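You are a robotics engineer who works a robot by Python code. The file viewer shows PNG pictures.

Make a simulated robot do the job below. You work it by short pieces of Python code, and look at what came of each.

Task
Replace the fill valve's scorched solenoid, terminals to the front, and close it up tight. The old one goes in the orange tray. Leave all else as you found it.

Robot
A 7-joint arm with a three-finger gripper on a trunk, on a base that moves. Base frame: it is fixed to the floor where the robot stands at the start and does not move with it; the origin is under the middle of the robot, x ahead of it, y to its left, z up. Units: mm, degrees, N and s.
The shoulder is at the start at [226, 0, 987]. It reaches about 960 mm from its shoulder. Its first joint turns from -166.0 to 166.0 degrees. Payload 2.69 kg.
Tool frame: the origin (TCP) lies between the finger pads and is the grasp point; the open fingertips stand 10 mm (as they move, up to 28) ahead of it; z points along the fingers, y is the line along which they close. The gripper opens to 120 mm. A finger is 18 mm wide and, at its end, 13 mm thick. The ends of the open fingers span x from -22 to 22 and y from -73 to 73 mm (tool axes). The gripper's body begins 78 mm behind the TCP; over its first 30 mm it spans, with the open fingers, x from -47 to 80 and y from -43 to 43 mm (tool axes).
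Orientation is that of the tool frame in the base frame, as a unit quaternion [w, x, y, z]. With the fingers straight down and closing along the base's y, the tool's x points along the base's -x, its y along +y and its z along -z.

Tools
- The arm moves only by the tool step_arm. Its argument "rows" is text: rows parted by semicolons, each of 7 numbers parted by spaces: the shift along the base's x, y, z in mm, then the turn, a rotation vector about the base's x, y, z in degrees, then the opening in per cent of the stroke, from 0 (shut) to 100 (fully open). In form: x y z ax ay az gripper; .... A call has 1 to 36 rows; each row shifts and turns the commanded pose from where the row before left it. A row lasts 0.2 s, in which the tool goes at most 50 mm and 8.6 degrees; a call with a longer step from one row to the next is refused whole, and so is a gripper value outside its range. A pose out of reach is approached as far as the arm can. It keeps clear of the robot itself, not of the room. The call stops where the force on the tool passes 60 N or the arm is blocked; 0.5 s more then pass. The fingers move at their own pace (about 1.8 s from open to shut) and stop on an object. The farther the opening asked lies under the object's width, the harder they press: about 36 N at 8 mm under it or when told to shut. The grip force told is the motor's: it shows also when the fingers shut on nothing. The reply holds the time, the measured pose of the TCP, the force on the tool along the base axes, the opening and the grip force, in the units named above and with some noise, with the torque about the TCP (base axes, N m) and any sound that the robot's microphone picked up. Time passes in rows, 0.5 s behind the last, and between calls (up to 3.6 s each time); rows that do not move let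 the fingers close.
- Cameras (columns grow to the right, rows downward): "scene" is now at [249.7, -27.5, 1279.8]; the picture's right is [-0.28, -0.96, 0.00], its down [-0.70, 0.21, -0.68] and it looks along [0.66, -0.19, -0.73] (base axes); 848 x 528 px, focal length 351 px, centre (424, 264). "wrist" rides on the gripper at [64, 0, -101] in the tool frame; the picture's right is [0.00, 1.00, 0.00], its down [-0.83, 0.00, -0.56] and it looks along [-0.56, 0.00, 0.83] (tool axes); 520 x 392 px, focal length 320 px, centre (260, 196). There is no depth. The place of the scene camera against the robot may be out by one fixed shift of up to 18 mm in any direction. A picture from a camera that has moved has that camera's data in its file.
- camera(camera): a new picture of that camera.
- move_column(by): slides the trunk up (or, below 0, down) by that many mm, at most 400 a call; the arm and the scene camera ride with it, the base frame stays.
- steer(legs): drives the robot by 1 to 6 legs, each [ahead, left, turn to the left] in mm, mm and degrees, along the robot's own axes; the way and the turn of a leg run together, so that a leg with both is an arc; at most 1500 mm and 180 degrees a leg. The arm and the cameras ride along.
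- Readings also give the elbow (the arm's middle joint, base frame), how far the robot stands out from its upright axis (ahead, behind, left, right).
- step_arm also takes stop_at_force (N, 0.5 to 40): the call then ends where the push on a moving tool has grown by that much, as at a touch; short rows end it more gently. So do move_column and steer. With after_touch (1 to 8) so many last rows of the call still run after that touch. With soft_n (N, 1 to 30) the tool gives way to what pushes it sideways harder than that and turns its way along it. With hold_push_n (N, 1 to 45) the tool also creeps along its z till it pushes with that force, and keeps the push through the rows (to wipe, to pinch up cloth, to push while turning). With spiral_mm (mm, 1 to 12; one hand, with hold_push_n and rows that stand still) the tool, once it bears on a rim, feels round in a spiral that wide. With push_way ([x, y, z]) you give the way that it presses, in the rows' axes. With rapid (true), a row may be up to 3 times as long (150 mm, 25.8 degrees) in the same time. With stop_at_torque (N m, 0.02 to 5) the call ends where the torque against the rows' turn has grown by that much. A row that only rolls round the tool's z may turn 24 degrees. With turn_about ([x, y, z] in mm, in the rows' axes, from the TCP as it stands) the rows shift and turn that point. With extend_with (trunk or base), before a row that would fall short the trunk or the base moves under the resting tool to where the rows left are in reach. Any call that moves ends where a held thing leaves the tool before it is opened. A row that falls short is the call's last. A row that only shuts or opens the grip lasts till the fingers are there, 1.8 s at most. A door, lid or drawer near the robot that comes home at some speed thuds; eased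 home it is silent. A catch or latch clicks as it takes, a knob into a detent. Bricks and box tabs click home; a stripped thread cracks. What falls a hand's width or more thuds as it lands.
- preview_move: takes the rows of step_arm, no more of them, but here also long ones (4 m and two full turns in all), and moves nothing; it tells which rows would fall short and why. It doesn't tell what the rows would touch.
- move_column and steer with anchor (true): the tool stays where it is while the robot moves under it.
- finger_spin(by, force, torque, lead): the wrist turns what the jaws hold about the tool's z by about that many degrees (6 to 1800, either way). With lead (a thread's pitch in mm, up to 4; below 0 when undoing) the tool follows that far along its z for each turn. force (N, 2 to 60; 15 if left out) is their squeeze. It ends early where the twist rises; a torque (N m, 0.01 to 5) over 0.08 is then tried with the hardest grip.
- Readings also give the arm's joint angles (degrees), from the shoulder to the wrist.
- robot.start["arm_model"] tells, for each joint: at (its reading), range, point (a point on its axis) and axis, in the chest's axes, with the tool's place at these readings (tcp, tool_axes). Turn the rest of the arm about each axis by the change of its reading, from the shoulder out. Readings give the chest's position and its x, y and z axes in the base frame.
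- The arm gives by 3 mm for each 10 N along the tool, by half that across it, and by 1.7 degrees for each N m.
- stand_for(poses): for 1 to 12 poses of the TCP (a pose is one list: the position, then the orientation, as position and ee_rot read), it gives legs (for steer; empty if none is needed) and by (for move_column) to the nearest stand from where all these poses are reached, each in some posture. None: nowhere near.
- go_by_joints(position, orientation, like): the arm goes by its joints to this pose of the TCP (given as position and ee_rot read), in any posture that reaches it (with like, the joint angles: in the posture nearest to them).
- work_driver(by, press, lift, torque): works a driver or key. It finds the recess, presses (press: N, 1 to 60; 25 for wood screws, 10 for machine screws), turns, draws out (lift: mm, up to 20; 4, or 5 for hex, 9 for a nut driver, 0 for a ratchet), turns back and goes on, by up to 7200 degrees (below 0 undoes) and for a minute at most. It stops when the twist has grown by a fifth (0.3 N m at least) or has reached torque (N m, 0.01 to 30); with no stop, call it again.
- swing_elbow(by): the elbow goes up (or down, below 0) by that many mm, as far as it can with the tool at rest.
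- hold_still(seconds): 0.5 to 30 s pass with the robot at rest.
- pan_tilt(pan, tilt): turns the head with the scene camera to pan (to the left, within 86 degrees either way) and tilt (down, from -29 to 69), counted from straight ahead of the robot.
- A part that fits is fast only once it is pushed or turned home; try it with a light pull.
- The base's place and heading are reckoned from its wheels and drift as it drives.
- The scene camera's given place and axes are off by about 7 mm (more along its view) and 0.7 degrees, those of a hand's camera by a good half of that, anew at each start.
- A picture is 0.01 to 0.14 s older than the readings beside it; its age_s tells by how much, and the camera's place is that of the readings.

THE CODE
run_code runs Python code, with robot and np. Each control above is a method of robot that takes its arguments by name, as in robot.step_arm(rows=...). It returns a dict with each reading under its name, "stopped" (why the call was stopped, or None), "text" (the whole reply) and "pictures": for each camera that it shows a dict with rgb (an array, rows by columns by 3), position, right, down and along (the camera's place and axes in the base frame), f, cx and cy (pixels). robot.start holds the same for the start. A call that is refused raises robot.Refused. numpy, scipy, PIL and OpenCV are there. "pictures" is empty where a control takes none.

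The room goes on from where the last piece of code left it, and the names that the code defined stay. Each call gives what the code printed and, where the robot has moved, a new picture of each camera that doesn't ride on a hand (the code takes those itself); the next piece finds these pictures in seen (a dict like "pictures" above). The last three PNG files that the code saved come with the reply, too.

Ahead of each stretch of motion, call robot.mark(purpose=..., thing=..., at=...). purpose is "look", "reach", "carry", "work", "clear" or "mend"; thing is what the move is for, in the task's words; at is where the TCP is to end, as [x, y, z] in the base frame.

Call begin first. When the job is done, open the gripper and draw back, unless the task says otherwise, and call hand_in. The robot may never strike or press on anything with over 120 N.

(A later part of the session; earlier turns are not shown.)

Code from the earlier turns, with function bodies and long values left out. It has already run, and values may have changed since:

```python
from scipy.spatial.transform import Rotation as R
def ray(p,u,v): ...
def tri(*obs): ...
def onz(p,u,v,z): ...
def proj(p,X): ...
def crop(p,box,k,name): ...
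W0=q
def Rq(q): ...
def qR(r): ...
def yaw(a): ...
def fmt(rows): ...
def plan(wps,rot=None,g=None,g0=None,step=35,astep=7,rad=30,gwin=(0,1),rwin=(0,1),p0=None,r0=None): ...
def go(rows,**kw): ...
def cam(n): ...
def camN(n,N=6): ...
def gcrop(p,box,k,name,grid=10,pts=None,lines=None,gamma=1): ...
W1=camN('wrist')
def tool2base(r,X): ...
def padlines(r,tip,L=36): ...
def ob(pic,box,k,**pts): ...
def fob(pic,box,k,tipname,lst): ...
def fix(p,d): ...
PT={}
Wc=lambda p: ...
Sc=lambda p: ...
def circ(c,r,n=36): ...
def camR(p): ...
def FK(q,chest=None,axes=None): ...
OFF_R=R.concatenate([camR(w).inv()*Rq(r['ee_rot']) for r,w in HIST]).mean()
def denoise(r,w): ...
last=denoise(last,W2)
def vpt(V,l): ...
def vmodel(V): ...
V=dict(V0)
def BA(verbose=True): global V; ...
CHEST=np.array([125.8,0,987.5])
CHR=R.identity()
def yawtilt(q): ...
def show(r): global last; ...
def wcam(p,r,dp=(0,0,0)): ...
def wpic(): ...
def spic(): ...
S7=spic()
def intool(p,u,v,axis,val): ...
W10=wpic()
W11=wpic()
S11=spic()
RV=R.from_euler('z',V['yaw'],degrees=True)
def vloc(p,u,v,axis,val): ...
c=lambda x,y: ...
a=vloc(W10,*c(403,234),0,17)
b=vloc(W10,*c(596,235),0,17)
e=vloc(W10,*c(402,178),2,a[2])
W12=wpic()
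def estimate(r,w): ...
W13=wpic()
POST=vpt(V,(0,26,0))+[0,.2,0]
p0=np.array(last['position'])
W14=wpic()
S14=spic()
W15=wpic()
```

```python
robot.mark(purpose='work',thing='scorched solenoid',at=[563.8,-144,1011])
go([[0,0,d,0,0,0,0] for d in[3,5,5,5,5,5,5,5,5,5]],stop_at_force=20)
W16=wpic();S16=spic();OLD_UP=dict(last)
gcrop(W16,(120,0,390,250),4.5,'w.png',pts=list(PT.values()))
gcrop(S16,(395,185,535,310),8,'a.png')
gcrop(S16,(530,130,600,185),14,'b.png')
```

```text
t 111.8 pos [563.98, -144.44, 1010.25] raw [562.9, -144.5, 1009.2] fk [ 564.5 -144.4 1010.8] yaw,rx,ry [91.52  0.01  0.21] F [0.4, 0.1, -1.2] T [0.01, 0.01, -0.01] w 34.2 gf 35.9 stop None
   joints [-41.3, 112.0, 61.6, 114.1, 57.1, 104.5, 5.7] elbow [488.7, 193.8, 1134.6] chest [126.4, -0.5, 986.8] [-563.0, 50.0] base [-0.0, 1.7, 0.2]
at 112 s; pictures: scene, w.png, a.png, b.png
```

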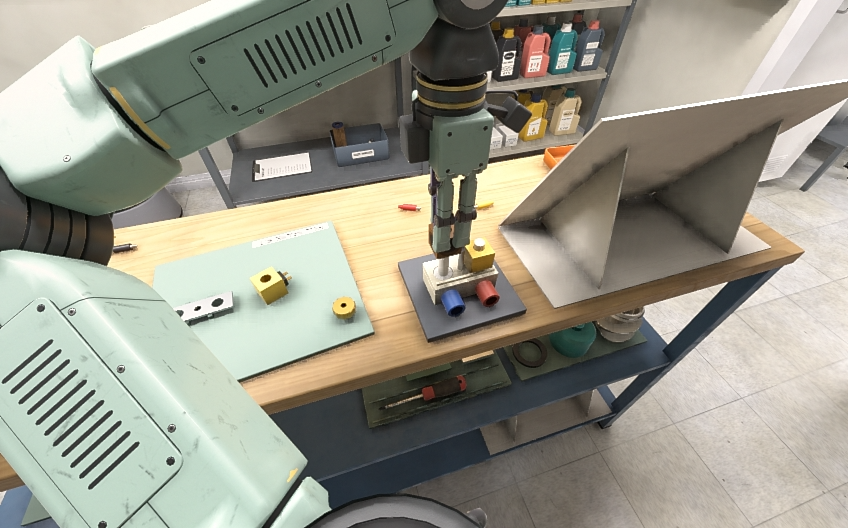

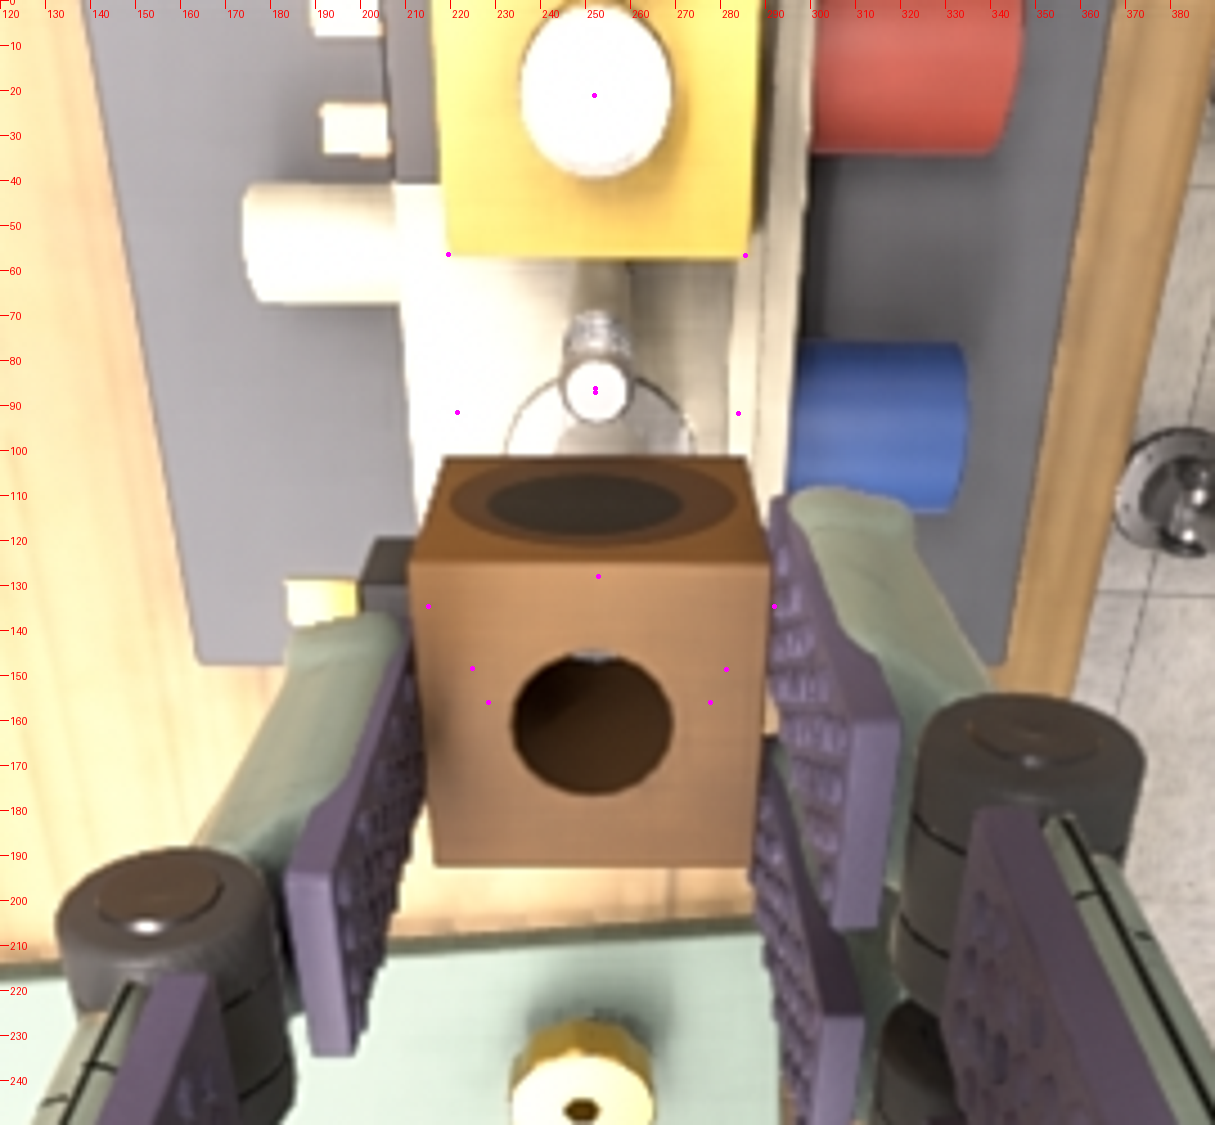

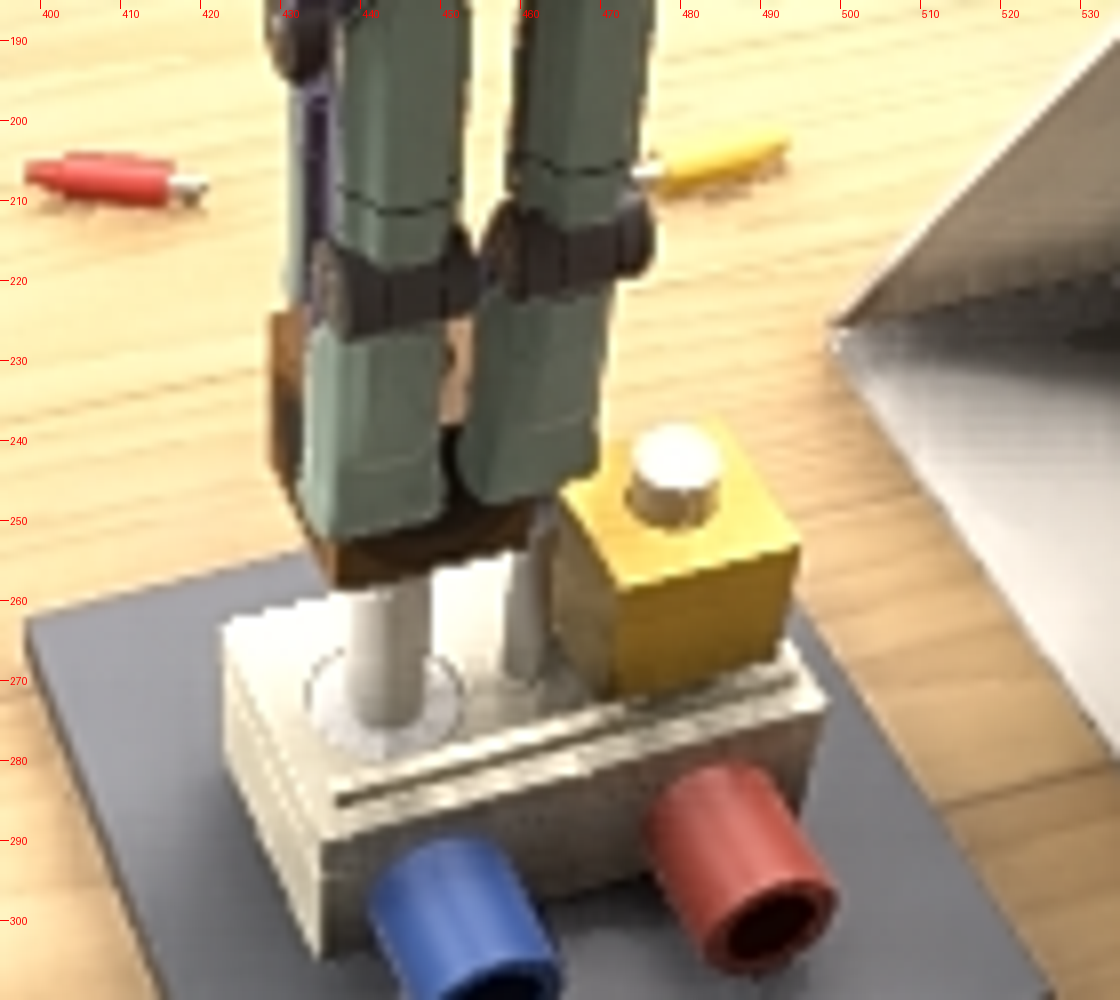

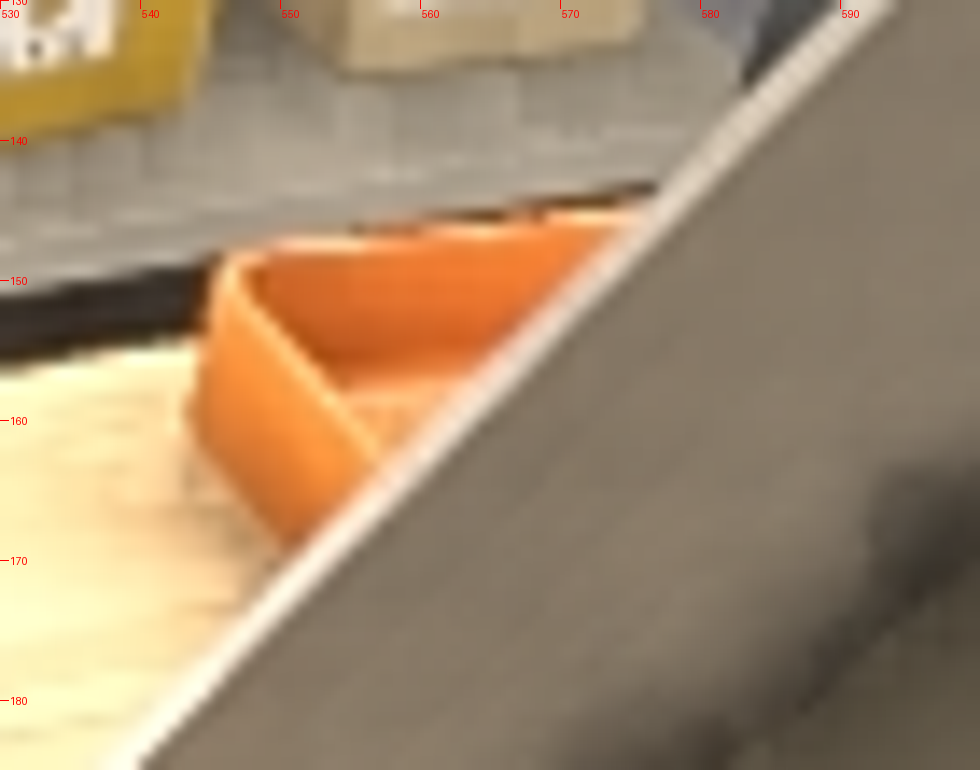

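```python
zb=861.5
a=onz(S16,543.3,160,zb);b=onz(S16,550.5,169,zb);print('tray bottom left edge',a,b)
o,d=ray(S16,546,148.3);t=(a[:2]-o[:2])@d[:2]/(d[:2]@d[:2]);top=o+d*t;print('top corner',top)
print('far rim',onz(S16,576,144.8,top[2]),'left rim',onz(S16,557,163,top[2]))
w1=Wc(W1);print('from W1',onz(w1,10,314,zb),onz(w1,1,290,zb))
o,d=ray(S16,602.5,119.8);BT=o+d*(-293-o[1])/d[1];print('board top',BT,'foot',onz(S16,499,225.5,863))
print('bench near',onz(S16,420,363,zb),'far',onz(S16,400,180,zb))
for X in[(820,-500,925),(800,-490,925)]:
    for lean in(0,15,25):
        dd=np.array([X[0]-226,X[1],0.]);dd/=np.linalg.norm(dd)
        Rl=R.from_rotvec(np.cross(dd,[0,0,1])*lean,degrees=True)*yaw(0)
        print(X,lean,Rl.apply([0,0,1]).round(2),robot.stand_for(poses=[list(X)+qR(Rl)])['text'])
crop(Wc(W0),(0,0,520,392),2,'w.png')
w0=Wc(W0)
print('shelf edge',[onz(w0,260,76,z) for z in(400,500)],[onz(w0,260,48,z) for z in(100,200)])
print('leg',tri((w0,108,39),(S16,606,429)),tri((w0,31,75),(S16,670,363)))
```

```text
tray bottom left edge [ 856.1 -487.3  861.5] [ 818.5 -483.2  861.5]
top corner [ 856.74085251 -486.46605805  889.82616633]
far rim [ 850.7 -558.1  889.8] left rim [ 796.6 -477.1  889.8]
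from W1 [ 856.3 -488.   861.5] [ 810.5 -479.3  861.5]
board top [ 530.66027001 -293.         1122.78818276] foot [ 678.5 -294.2  863. ]
bench near [462.7 -81.  861.5] far [ 874.2 -159.1  861.5]
(820, -500, 925) 0 [ 0.  0. -1.] legs: [[150.0, -225.0, 0.0]]
by: 0.0
(820, -500, 925) 15 [ 0.2  -0.17 -0.97] legs: [[150.0, -75.0, 0.0]]
by: 0.0
(820, -500, 925) 25 [ 0.32 -0.27 -0.91] legs: [[150.0, -75.0, 0.0]]
by: 0.0
(800, -490, 925) 0 [ 0.  0. -1.] legs: [[150.0, -150.0, 0.0]]
by: 0.0
(800, -490, 925) 15 [ 0.2  -0.17 -0.97] legs: [[75.0, -150.0, 0.0]]
by: 0.0
(800, -490, 925) 25 [ 0.32 -0.27 -0.91] legs: [[75.0, -75.0, 0.0]]
by: 0.0
shelf edge [array([ 490.8, -267. ,  400. ]), array([ 467.2, -267.7,  500. ])] [array([ 481.1, -265.6,  100. ]), array([ 465.2, -266.2,  200. ])]
leg (array([ 482.2, -792.1,  -85.4]), [3.7, 3.7]) (array([ 470.9, -716.7,  486.6]), [0.9, 0.9])
at 112 s; pictures: scene, w.png
```

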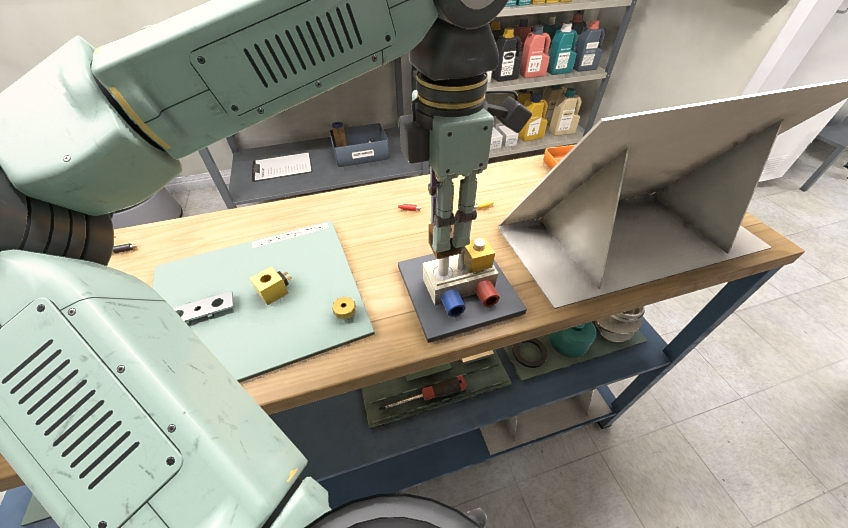

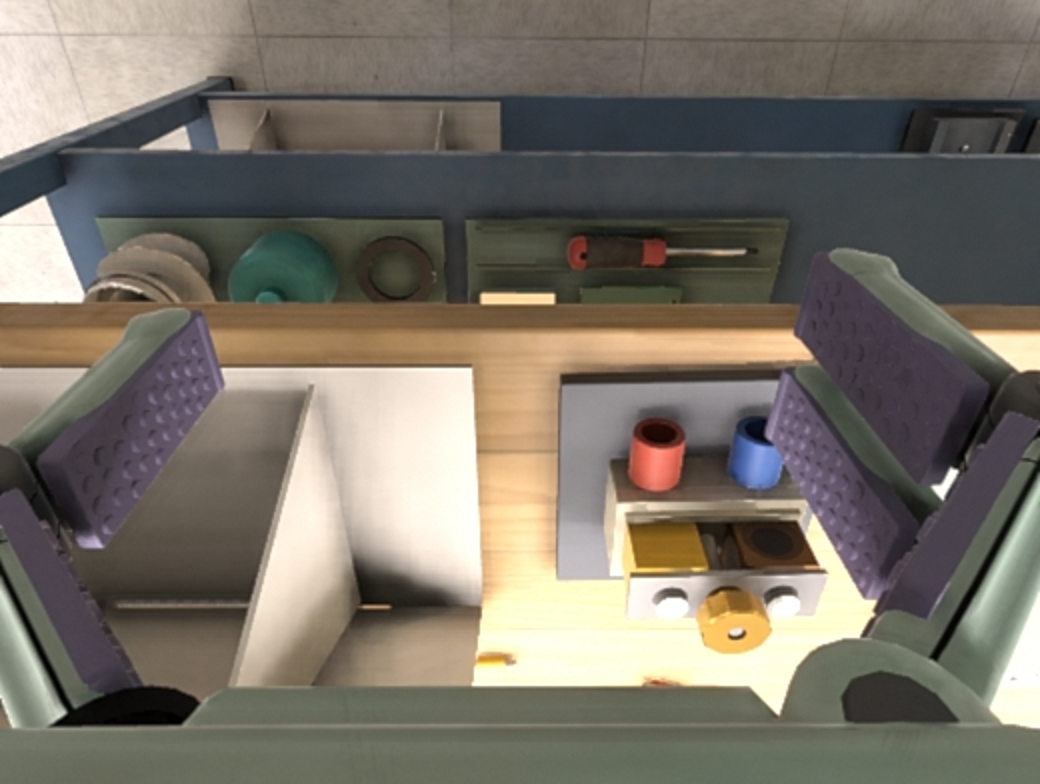

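```python
def IK(q,X,Rt,ch):
    q=np.array(q,float)
    for it in range(30):
        P,Rc=FK(q,ch);e=np.r_[X-P[-1],(Rt*Rc.inv()).as_rotvec()*300]
        if np.linalg.norm(e)<.05:break
        J=np.zeros((6,7))
        for j in range(7):
            dq=q.copy();dq[j]+=.01;P2,R2_=FK(dq,ch);J[:,j]=np.r_[P2[-1]-P[-1],(R2_*Rc.inv()).as_rotvec()*300]/.01
        q+=np.clip(J.T@np.linalg.solve(J@J.T+.01*np.eye(6),e),-8,8)
    return q,np.linalg.norm(e)
B0=np.array([678.5,-293,863]);Bu=BT-B0;BL=np.linalg.norm(Bu);Bu=Bu/BL
def dboard(X):
    X=np.atleast_2d(X);s=np.clip((X-B0)@Bu,0,BL);y=np.clip(X[:,1],-720,-293)
    Q=B0+np.outer(s,Bu);Q[:,1]=y;return np.linalg.norm(X-Q,axis=1)
def clear(q,ch):
    P,Rt=FK(q,ch);t=np.linspace(0,1,30)[:,None]
    return [round(float(dboard(a+(b-a)*t).min())) for a,b in[(P[1],P[3]),(P[3],P[5]),(P[5],P[7]+Rt.apply([0,0,54]))]]+[round(float(dboard(P[7]+Rt.apply([85,0,-115]))[0]))]
def lean(a,l): return yaw(a)*R.from_euler('y',l,degrees=True)
def sim(rows,ch=None,q=None,X=None,Rt=None,every=2):
    ch=CHEST if ch is None else ch
    q=last['joint angles'] if q is None else q
    P,Rt=FK(q,ch);X=P[-1]
    for i,r in enumerate(rows):
        X=X+r[:3];Rt=R.from_rotvec(r[3:6],degrees=True)*Rt;q,e=IK(q,X,Rt,ch)
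        if i%every==0 or i==len(rows)-1:print(i,X.round(),'q',q.round(),'elb',FK(q,ch)[0][3].round(),clear(q,ch),round(e,1))
print(lean(120,28).apply([0,0,1]))
for a,l in[(120,28),(110,30),(120,22)]:
  for dz in(0,49):
    p0=np.array(last['position'])+[0,0,dz]
    rows=plan([(564,-144,1062),(730,-200,1040),(785,-500,1000),(785,-503,920)],rot=lean(a,l),g=0,rwin=(.15,.7),rad=80,p0=p0)
    print(a,l,dz);sim(rows,CHEST+[0,0,dz],every=5)
```

```text
[ 0.23473578 -0.4065743  -0.88294759]
120 28 0
0 [ 565. -144. 1022.] q [-41. 113.  61. 113.  56. 105.   6.] elb [ 491.  190. 1143.] [425, 204, 149, 75] 0.0
5 [ 690. -191. 1045.] q [-30. 113.  68.  89.  65. 103.  13.] elb [ 525.  134. 1141.] [396, 252, 121, 172] 0.0
10 [ 755. -335. 1022.] q [-14. 110.  76.  77.  74.  85.  -2.] elb [ 559.   49. 1121.] [335, 204, 129, 225] 0.0
15 [ 784. -492.  984.] q [ 10. 107.  84.  55.  82.  77.  -6.] elb [ 558.  -91. 1096.] [202, 118, 139, 231] 0.0
18 [ 786. -503.  921.] q [  9. 102.  87.  58.  85.  71.  -9.] elb [ 567.  -91. 1067.] [203, 100, 118, 201] 0.0
120 28 49
0 [ 574. -147. 1061.] q [-40. 112.  62. 112.  58. 105.   7.] elb [ 496.  188. 1187.] [417, 231, 146, 93] 0.0
5 [ 714. -212. 1041.] q [-27. 109.  73.  89.  70.  97.  12.] elb [ 541.  125. 1163.] [385, 254, 120, 190] 0.0
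10 [ 761. -367. 1018.] q [-12. 106.  79.  80.  80.  79.  -7.] elb [ 570.   36. 1141.] [323, 195, 133, 228] 0.0
15 [ 786. -502.  954.] q [  8. 101.  87.  60.  87.  71.  -9.] elb [ 570.  -87. 1105.] [208, 118, 127, 217] 0.0
17 [ 786. -503.  921.] q [  8.  98.  88.  61.  88.  68. -10.] elb [ 574.  -84. 1089.] [210, 110, 118, 201] 0.0
110 30 0
0 [ 565. -144. 1022.] q [-41. 113.  61. 113.  56. 105.   6.] elb [ 491.  190. 1143.] [425, 204, 149, 75] 0.0
5 [ 690. -191. 1045.] q [-30. 112.  68.  89.  65. 103.  16.] elb [ 526.  135. 1137.] [396, 255, 121, 171] 0.0
10 [ 755. -335. 1022.] q [-14. 108.  74.  76.  73.  86.   7.] elb [ 563.   52. 1108.] [338, 214, 127, 221] 0.0
15 [ 784. -492.  984.] q [  8. 105.  81.  54.  80.  76.   5.] elb [ 564.  -85. 1085.] [209, 128, 136, 227] 0.0
18 [ 786. -503.  921.] q [  8. 100.  83.  57.  83.  71.   4.] elb [ 572.  -83. 1054.] [210, 110, 116, 197] 0.0
110 30 49
0 [ 574. -147. 1061.] q [-40. 112.  62. 112.  58. 105.   7.] elb [ 496.  188. 1187.] [417, 231, 146, 93] 0.0
5 [ 714. -212. 1041.] q [-27. 108.  73.  89.  70.  98.  16.] elb [ 542.  125. 1159.] [385, 258, 119, 188] 0.0
10 [ 761. -367. 1018.] q [-12. 103.  77.  79.  78.  79.   3.] elb [ 573.   41. 1128.] [327, 205, 131, 224] 0.0
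15 [ 786. -502.  954.] q [ 7. 98. 83. 59. 85. 70.  3.] elb [ 574.  -79. 1093.] [215, 127, 124, 213] 0.0
17 [ 786. -503.  921.] q [ 7. 96. 85. 61. 86. 67.  3.] elb [ 577.  -76. 1076.] [218, 118, 116, 197] 0.0
120 22 0
0 [ 565. -144. 1022.] q [-41. 113.  61. 113.  56. 105.   6.] elb [ 491.  190. 1143.] [425, 204, 149, 75] 0.0
5 [ 690. -191. 1045.] q [-29. 114.  69.  88.  65. 104.  13.] elb [ 525.  129. 1144.] [393, 250, 122, 172] 0.0
10 [ 755. -335. 1022.] q [-11. 112.  78.  72.  73.  90.  -1.] elb [ 558.   28. 1128.] [318, 201, 127, 228] 0.0
15 [ 784. -492.  984.] q [ 16. 108.  86.  44.  80.  83.  -1.] elb [ 544. -128. 1101.] [165, 101, 135, 236] 0.0
18 [ 786. -503.  921.] q [ 15. 103.  89.  48.  82.  78.  -4.] elb [ 555. -124. 1071.] [169, 88, 116, 206] 0.0
120 22 49
0 [ 574. -147. 1061.] q [-40. 112.  62. 112.  58. 105.   7.] elb [ 496.  188. 1187.] [417, 231, 146, 93] 0.0
5 [ 714. -212. 1041.] q [-26. 110.  74.  88.  70.  99.  13.] elb [ 542.  118. 1167.] [381, 253, 120, 190] 0.0
10 [ 761. -367. 1018.] q [ -8. 107.  81.  74.  78.  84.  -5.] elb [ 569.   14. 1149.] [305, 194, 131, 232] 0.0
15 [ 786. -502.  954.] q [ 14. 102.  88.  50.  84.  77.  -5.] elb [ 559. -119. 1111.] [175, 107, 124, 222] 0.0
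17 [ 786. -503.  921.] q [13. 99. 89. 52. 85. 74. -6.] elb [ 564. -115. 1095.] [179, 101, 116, 206] 0.0
at 112 s; pictures: none, as the robot has not moved
```

```python
robot.mark(purpose='carry',thing='scorched solenoid',at=[785,-503,920])
rows=plan([(564,-144,1050),(725,-195,1040),(775,-420,1005)],rot=lean(110,30),g=0,rwin=(.12,.9),rad=80,step=30)
print(robot.preview_move(rows=fmt(rows))['text'])
go(rows)
print(clear(last['joint angles'],CHEST))
W17=wpic();S17=spic()
gcrop(W17,(0,0,520,392),2.8,'w.png',grid=20)
```

```text
every row is in reach
t 115.5 pos [775.1, -419.29, 1005.14] raw [775.0, -418.3, 1003.9] fk [ 775.2 -419.8 1005.8] yaw,rx,ry [110.12 -26.95  -9.85] F [0.4, -0.1, -1.2] T [0.05, 0.0, -0.03] w 34.2 gf 36.8 stop None
   joints [-4.5, 106.2, 77.3, 68.3, 77.7, 77.4, 2.6] elbow [570.6, -8.6, 1093.8] chest [126.3, -0.5, 986.8] [-563.0, 50.0] base [-0.0, 1.7, 0.2]
[286, 175, 140, 230]
at 115 s; pictures: scene, w.png
```

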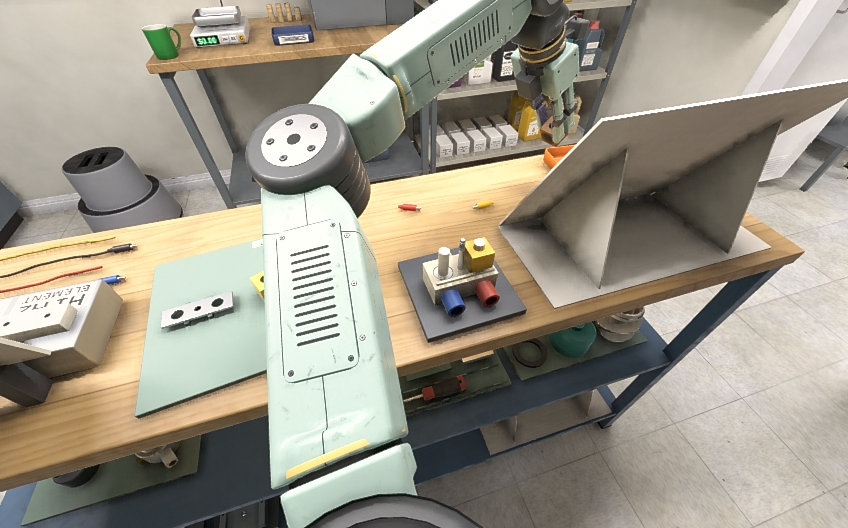

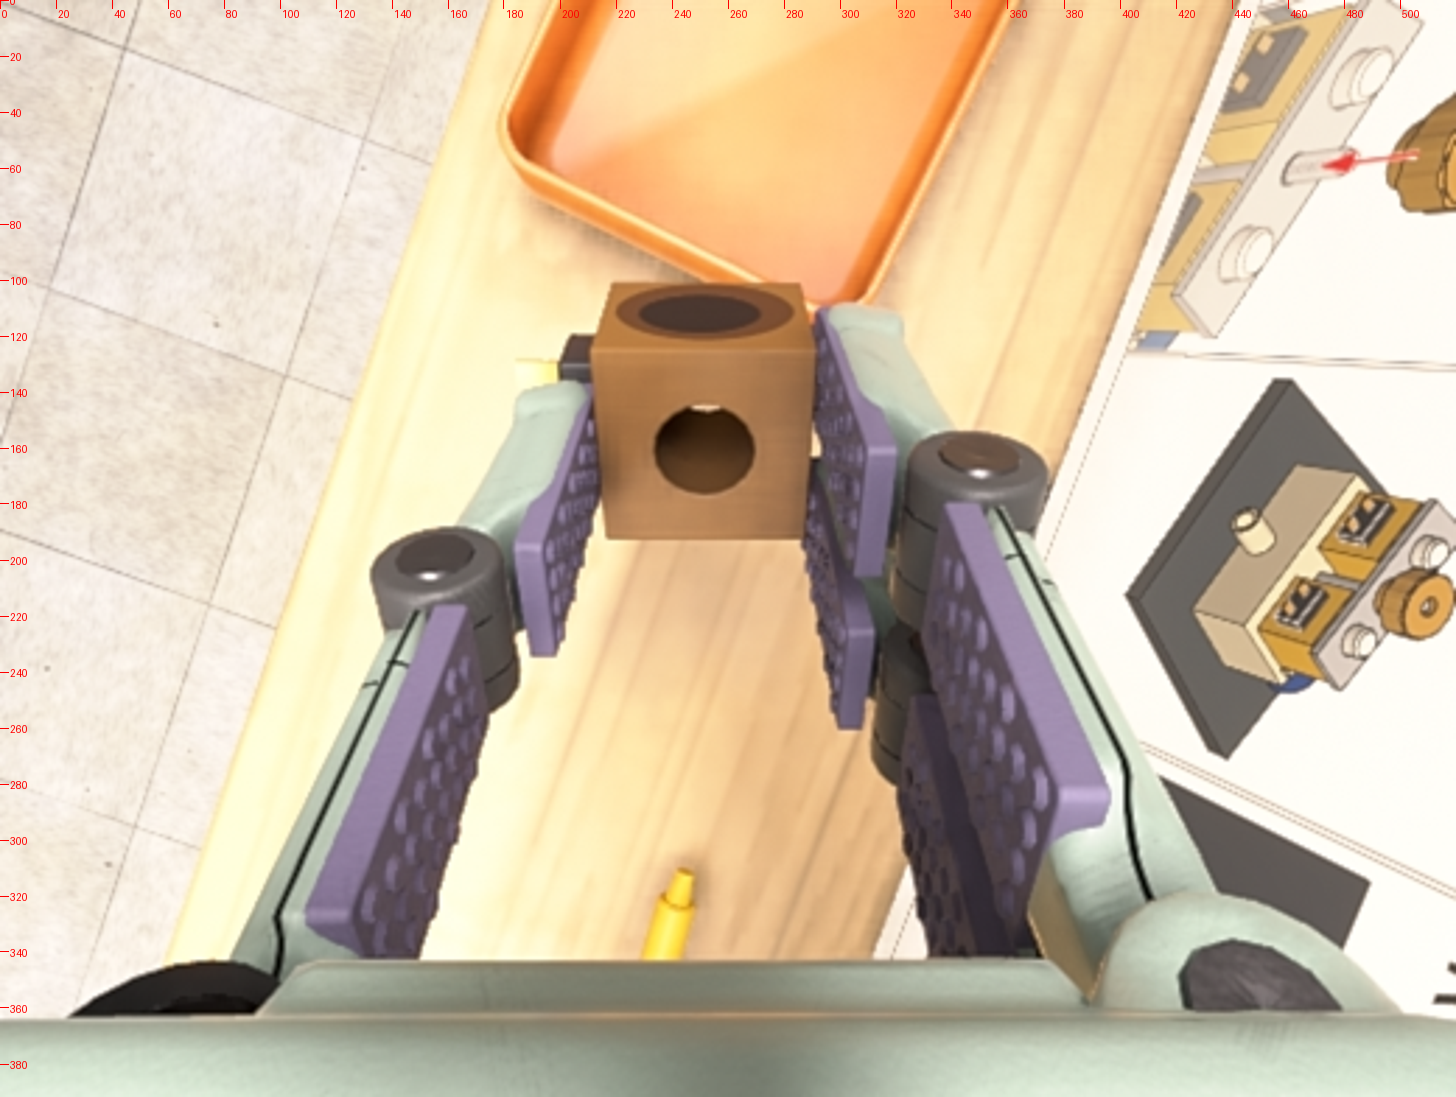

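```python
c=lambda x,y:(x/2.8,y/2.8)
print('rim',[onz(W17,*c(x,y),889) for x,y in[(548,0),(503,120),(530,168),(780,285),(865,303),(1000,0)]])
print('floor',[onz(W17,*c(x,y),864) for x,y in[(618,0),(548,160),(848,285),(970,0)]])
Rl=lean(110,30)
cb=np.array([792,-522,864.5+8.5]) # coil bottom centre
X=cb-Rl.apply([0,0,54]);print(X)
rows=plan([X+[-2,6,60],X+[0,0,8]],rot=Rl,g=0,rad=35,step=22)
sim(rows,every=1)
p=np.array(last['position'])
for r in rows:
    p=p+r[:3];print((p+Rl.apply([-17,0,54])).round(),end=' ')
print(robot.preview_move(rows=fmt(rows+[[0,0,-12,0,0,0,0]]))['text'])
```

```text
rim [array([ 860.5, -528.6,  889. ]), array([ 861.3, -496. ,  889. ]), array([ 850.6, -486.9,  889. ]), array([ 778.5, -481.7,  889. ]), array([ 755.7, -485.2,  889. ]), array([ 750.5, -570. ,  889. ])]
floor [array([ 850.6, -546.3,  864. ]), array([ 854.4, -497.2,  864. ]), array([ 760.3, -494.4,  864. ]), array([ 756.1, -581.9,  864. ])]
[ 782.76545613 -496.62829924  919.7653718 ]
0 [ 776. -426. 1003.] q [ -3. 106.  78.  67.  78.  77.   3.] elb [ 571.  -14. 1094.] [280, 171, 139, 229] 0.0
1 [ 777. -441.  998.] q [ -1. 106.  78.  65.  78.  77.   3.] elb [ 571.  -28. 1092.] [266, 162, 137, 227] 0.0
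2 [ 778. -459.  992.] q [  2. 105.  80.  62.  79.  76.   3.] elb [ 570.  -47. 1089.] [247, 150, 135, 225] 0.0
3 [ 780. -477.  982.] q [  5. 105.  81.  59.  80.  76.   4.] elb [ 568.  -64. 1085.] [229, 137, 132, 222] 0.0
4 [ 781. -490.  968.] q [  7. 104.  82.  57.  81.  74.   4.] elb [ 568.  -76. 1078.] [217, 126, 126, 216] 0.0
5 [ 782. -495.  948.] q [  7. 102.  82.  58.  82.  73.   4.] elb [ 570.  -77. 1068.] [216, 120, 119, 207] 0.0
6 [ 783. -496.  934.] q [  7. 101.  83.  59.  82.  72.   3.] elb [ 572.  -76. 1062.] [217, 116, 116, 201] 0.0
7 [ 783. -497.  928.] q [  7. 101.  83.  59.  82.  71.   3.] elb [ 572.  -76. 1059.] [217, 115, 115, 198] 0.0
[ 780. -437.  948.] [ 781. -452.  943.] [ 782. -470.  936.] [ 784. -488.  927.] [ 785. -501.  912.] [ 786. -506.  892.] [ 787. -507.  878.] [ 787. -508.  872.] every row is in reach
at 115 s; pictures: scene
```

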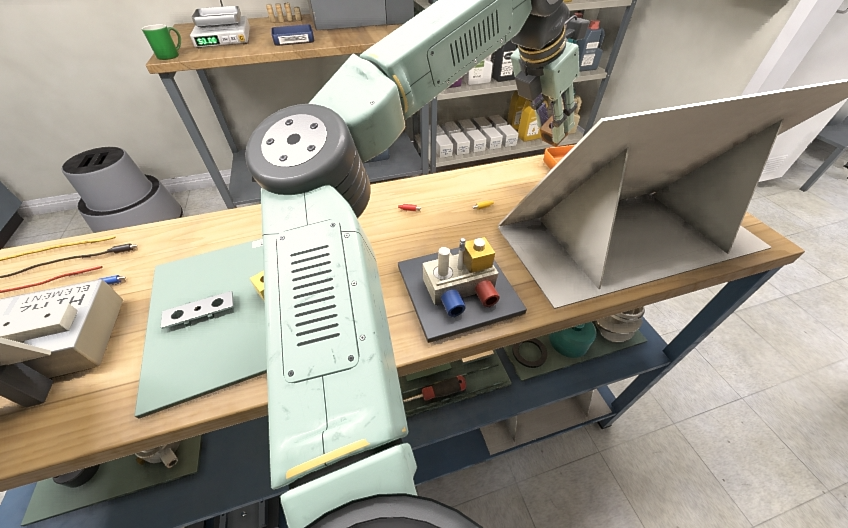

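```python
cb=np.array([806,-533,864.5+8.5]);X=cb-Rl.apply([0,0,54]);print(X)
rows=plan([X+[-2,6,60],X+[0,0,8]],rot=Rl,g=0,rad=35,step=22)
sim(rows,every=3)
pv=robot.preview_move(rows=fmt(rows+[[0,0,-12,0,0,0,0]]))['text'];print(pv)
if 'every row is in reach' in pv:
    robot.mark(purpose='carry',thing='scorched solenoid',at=list(X))
    go(rows);print(clear(last['joint angles'],CHEST))
    W18=wpic();gcrop(W18,(0,0,520,392),2.8,'w.png',grid=20)
```

```text
[ 796.76545613 -507.62829924  919.7653718 ]
0 [ 777. -426. 1004.] q [ -3. 106.  78.  67.  78.  77.   3.] elb [ 571.  -14. 1095.] [280, 172, 140, 230] 0.0
3 [ 788. -474.  989.] q [  6. 105.  80.  56.  80.  76.   6.] elb [ 567.  -69. 1087.] [224, 141, 142, 233] 0.0
6 [ 796. -506.  947.] q [ 11. 102.  83.  51.  81.  73.   7.] elb [ 564. -101. 1066.] [192, 112, 132, 219] 0.0
8 [ 797. -508.  928.] q [ 11. 100.  83.  52.  82.  72.   7.] elb [ 567.  -99. 1057.] [194, 108, 129, 210] 0.0
every row is in reach
t 117.6 pos [796.84, -508.19, 927.52] raw [796.5, -507.9, 926.5] fk [ 797.  -508.3  928. ] yaw,rx,ry [110.   -27.01  -9.77] F [0.7, -0.1, -1.1] T [0.0, 0.01, -0.01] w 34.2 gf 35.4 stop None
   joints [10.5, 100.5, 83.5, 51.7, 82.1, 71.7, 7.0] elbow [568.1, -98.6, 1058.0] chest [126.4, -0.5, 986.8] [-563.0, 50.0] base [-0.0, 1.7, 0.2]
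[194, 108, 129, 210]
at 118 s; pictures: scene, w.png
```

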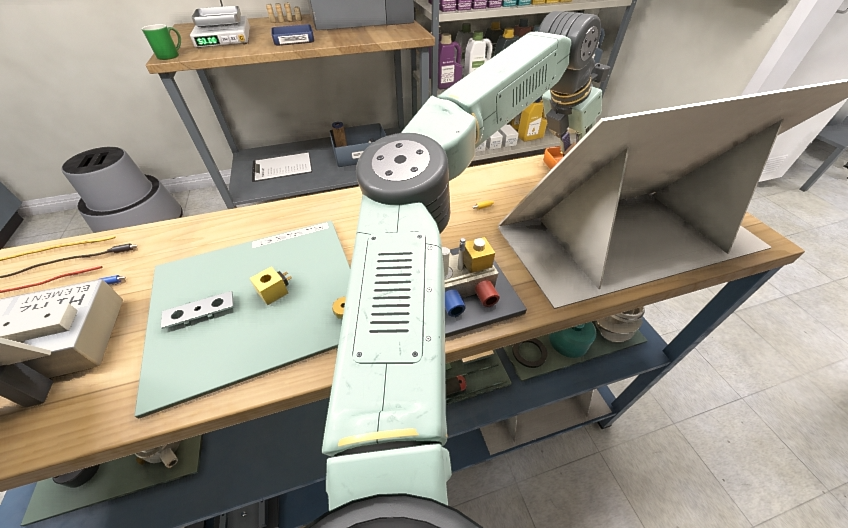

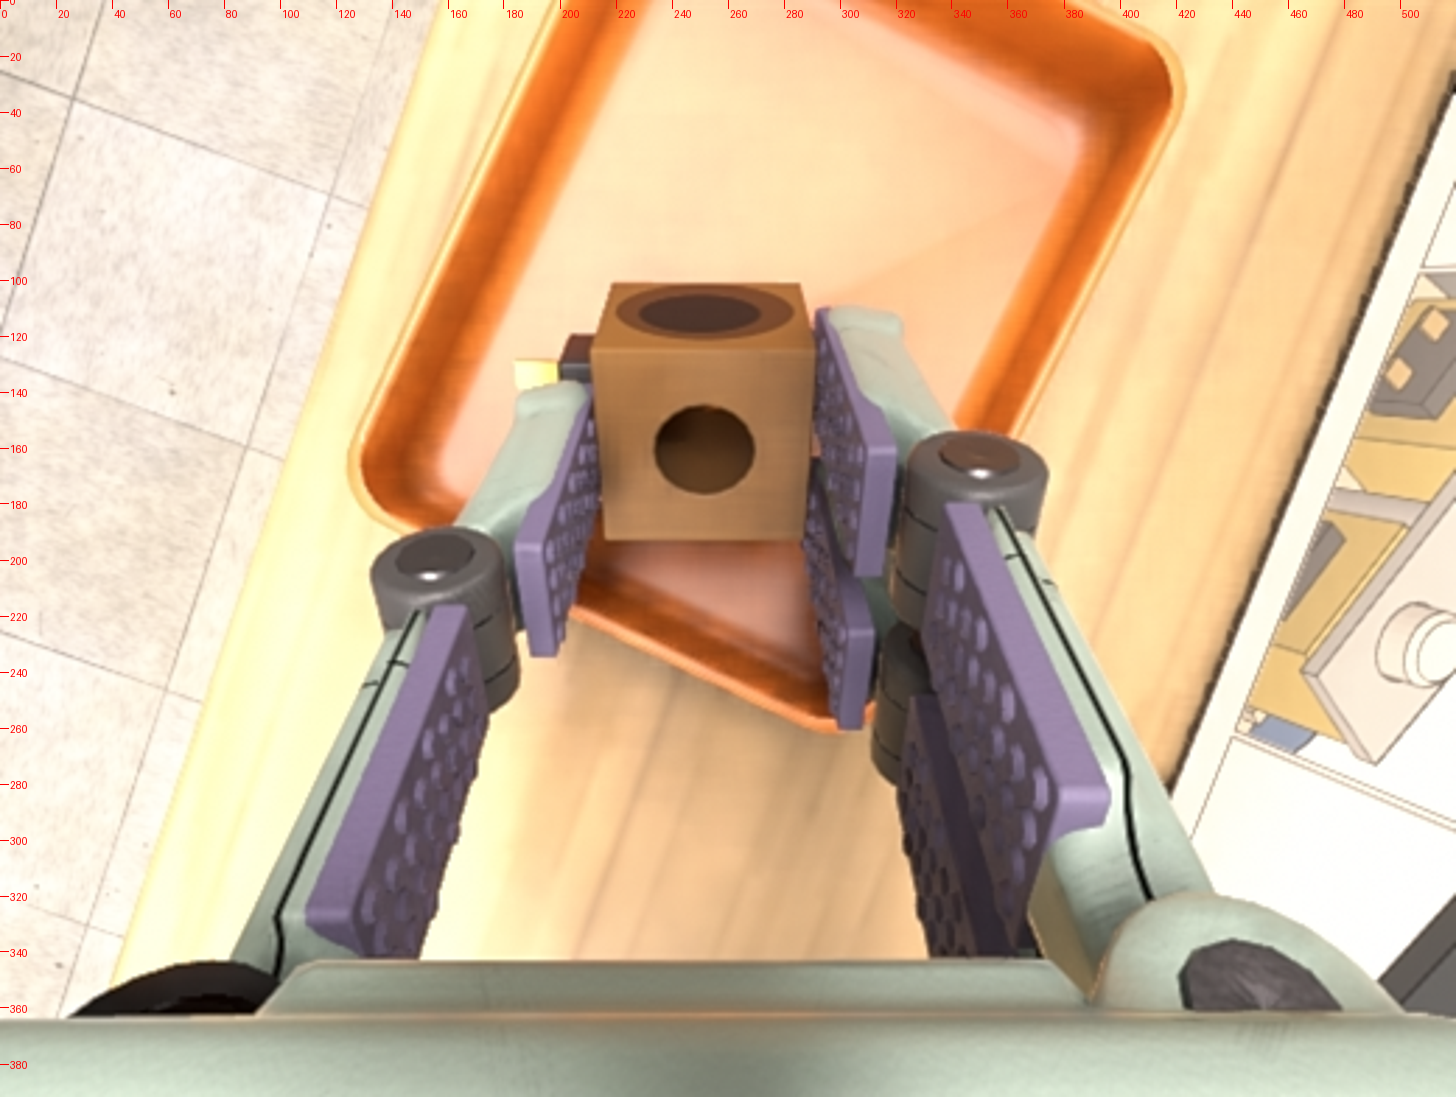

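```python
r=go([[0,0,-2.5,0,0,0,0]]+[[0,0,-1.5,0,0,0,0]]*8,stop_at_force=4)
if r['stopped']:
    robot.mark(purpose='clear',thing='scorched solenoid',at=last['position'])
    go([[0,0,0,0,0,0,37]])
W19=wpic();gcrop(W19,(0,0,520,392),2.5,'w.png',grid=20)
c7=lambda x,y:(140+x/7,240+y/7)
cs=[onz(S11,*c7(x,y),899.5) for x,y in[(768,264),(920,184),(997,275),(843,362)]]
print(cs,np.mean(cs,0));d=cs[1]-cs[0]+cs[2]-cs[3];d2=cs[0]-cs[3]+cs[1]-cs[2];print(np.degrees(np.arctan2(d[1],d[0])),np.degrees(np.arctan2(d2[1],d2[0])))
a=onz(W11,1340/3,493/3,899.5);b=onz(W11,1559/3,428/3,899.5);print(a,b,np.degrees(np.arctan2(*(b-a)[1::-1])))
```

```text
t 120.0 pos [797.0, -508.46, 918.0] raw [797.3, -508.8, 917.2] fk [ 796.9 -508.3  918.4] yaw,rx,ry [110.02 -27.01  -9.76] F [-0.3, -0.2, 0.3] T [-0.02, 0.04, -0.03] w 34.2 gf 35.7 stop stopped in row 9: the force on the tool changed by as much as was asked; the commanded pose now lies on the row's line, as far along as the tool got
   joints [10.1, 99.8, 83.9, 52.6, 82.4, 70.9, 6.6] elbow [570.5, -99.3, 1052.3] chest [126.3, -0.5, 986.8] [-563.0, 50.0] base [-0.0, 1.7, 0.2]
t 120.5 pos [797.0, -508.43, 917.96] raw [797.3, -508.7, 917.1] fk [ 796.9 -508.3  918.4] yaw,rx,ry [110.03 -27.01  -9.75] F [0.1, -1.1, -0.4] T [0.03, -0.01, 0.0] w 44.3 gf 0.0 stop None
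   joints [10.1, 99.8, 83.9, 52.6, 82.4, 70.9, 6.6] elbow [570.0, -96.1, 1049.4] chest [126.3, -0.5, 986.8] [-563.0, 50.0] base [-0.0, 1.7, 0.2]
   >> mean force: [0.25, 0.16, 0.19]
[array([642.2, 120. , 899.5]), array([656.3,  90. , 899.5]), array([625.4,  75.2, 899.5]), array([610.9, 104.9, 899.5])] [633.7    97.525 899.5  ]
-64.40269089943313 25.673937870769866
[642.2 120.4 899.5] [654.3  96.4 899.5] -63.24428137528995
at 121 s; pictures: scene, w.png
```

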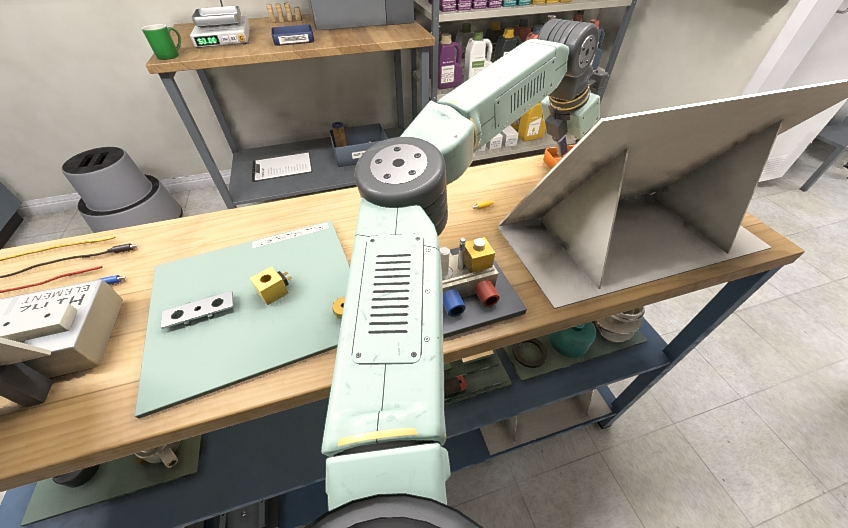

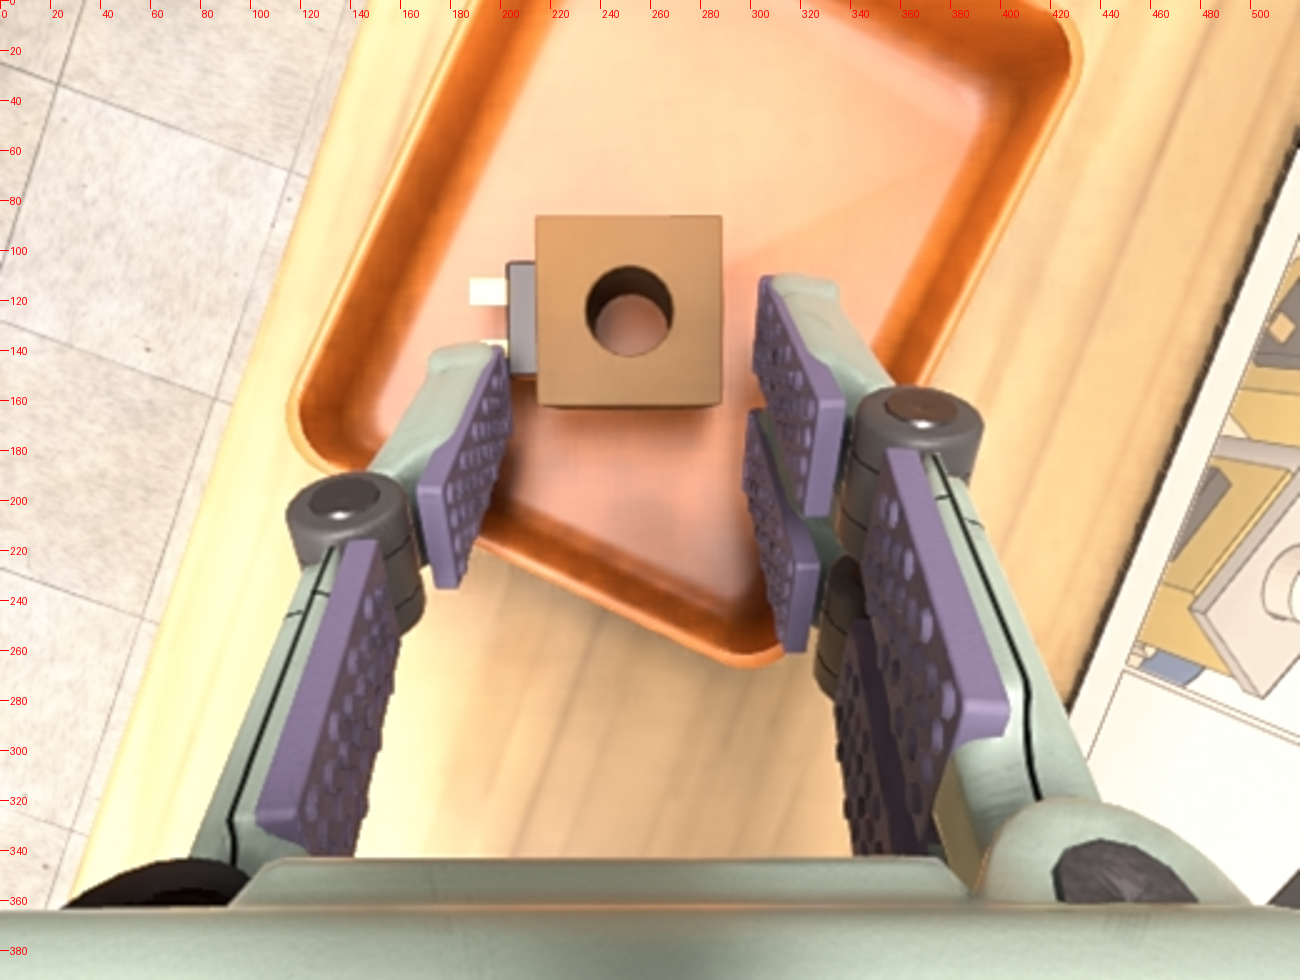

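```python
NEW=np.array([634,97.7,0.])
rows=plan([(790,-485,995),(765,-300,1020),NEW+[0,0,1010],NEW+[0,0,940]],rot=yaw(26),g0=37,g=40,rwin=(.28,.92),rad=55,step=36)
sim(rows,every=3)
pv=robot.preview_move(rows=fmt(rows))['text'];print(pv)
robot.mark(purpose='reach',thing='new solenoid',at=[634,97.7,921])
if 'every row is in reach' in pv:
    go(rows)
    W20=wpic();S20=spic()
    gcrop(W20,(160,70,340,220),7,'w.png',pts=cs,gamma=1.5)
    gcrop(S20,(220,230,320,320),10,'a.png')
```

```text
0 [ 796. -505.  930.] q [ 10. 101.  83.  53.  82.  72.   7.] elb [ 568.  -94. 1058.] [199, 111, 128, 210] 0.0
3 [ 785. -449.  999.] q [  1. 106.  79.  61.  78.  77.   5.] elb [ 569.  -42. 1093.] [252, 159, 145, 235] 0.0
6 [ 771. -347. 1014.] q [-16. 106.  74.  78.  75.  79.   5.] elb [ 566.   60. 1096.] [345, 215, 140, 230] 0.0
9 [ 747. -246. 1019.] q [-27. 105.  69.  84.  69.  89.  27.] elb [ 549.  126. 1092.] [391, 266, 118, 198] 0.0
12 [ 715. -147. 1017.] q [-37. 103.  65.  91.  66.  99.  47.] elb [ 521.  185. 1084.] [423, 307, 153, 181] 0.0
15 [ 682.  -48. 1014.] q [-48. 101.  61.  97.  66. 109.  69.] elb [ 484.  238. 1074.] [440, 350, 240, 222] 0.0
18 [ 649.   50. 1011.] q [-58.  98.  57. 103.  69. 118.  93.] elb [ 437.  285. 1059.] [444, 396, 341, 306] 0.0
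21 [634.  98. 951.] q [-65.  91.  59. 111.  77. 118. 105.] elb [ 403.  315. 1011.] [444, 409, 391, 354] 0.0
22 [634.  98. 940.] q [-66.  90.  60. 112.  78. 117. 105.] elb [ 401.  316. 1005.] [444, 408, 391, 354] 0.0
every row is in reach
t 125.5 pos [634.14, 97.5, 938.01] raw [634.6, 97.9, 936.9] fk [633.9  97.3 938.6] yaw,rx,ry [25.88 -0.16 -0.17] F [-0.3, -0.2, -0.9] T [0.0, 0.04, -0.01] w 47.7 gf 0.0 stop None
   joints [-73.5, 106.8, 72.0, 112.5, 67.3, 99.1, 110.6] elbow [356.4, 319.4, 1100.7] chest [126.3, -0.5, 987.0] [-563.0, 50.0] base [-0.0, 1.7, 0.2]
at 126 s; pictures: scene, w.png, a.png
```

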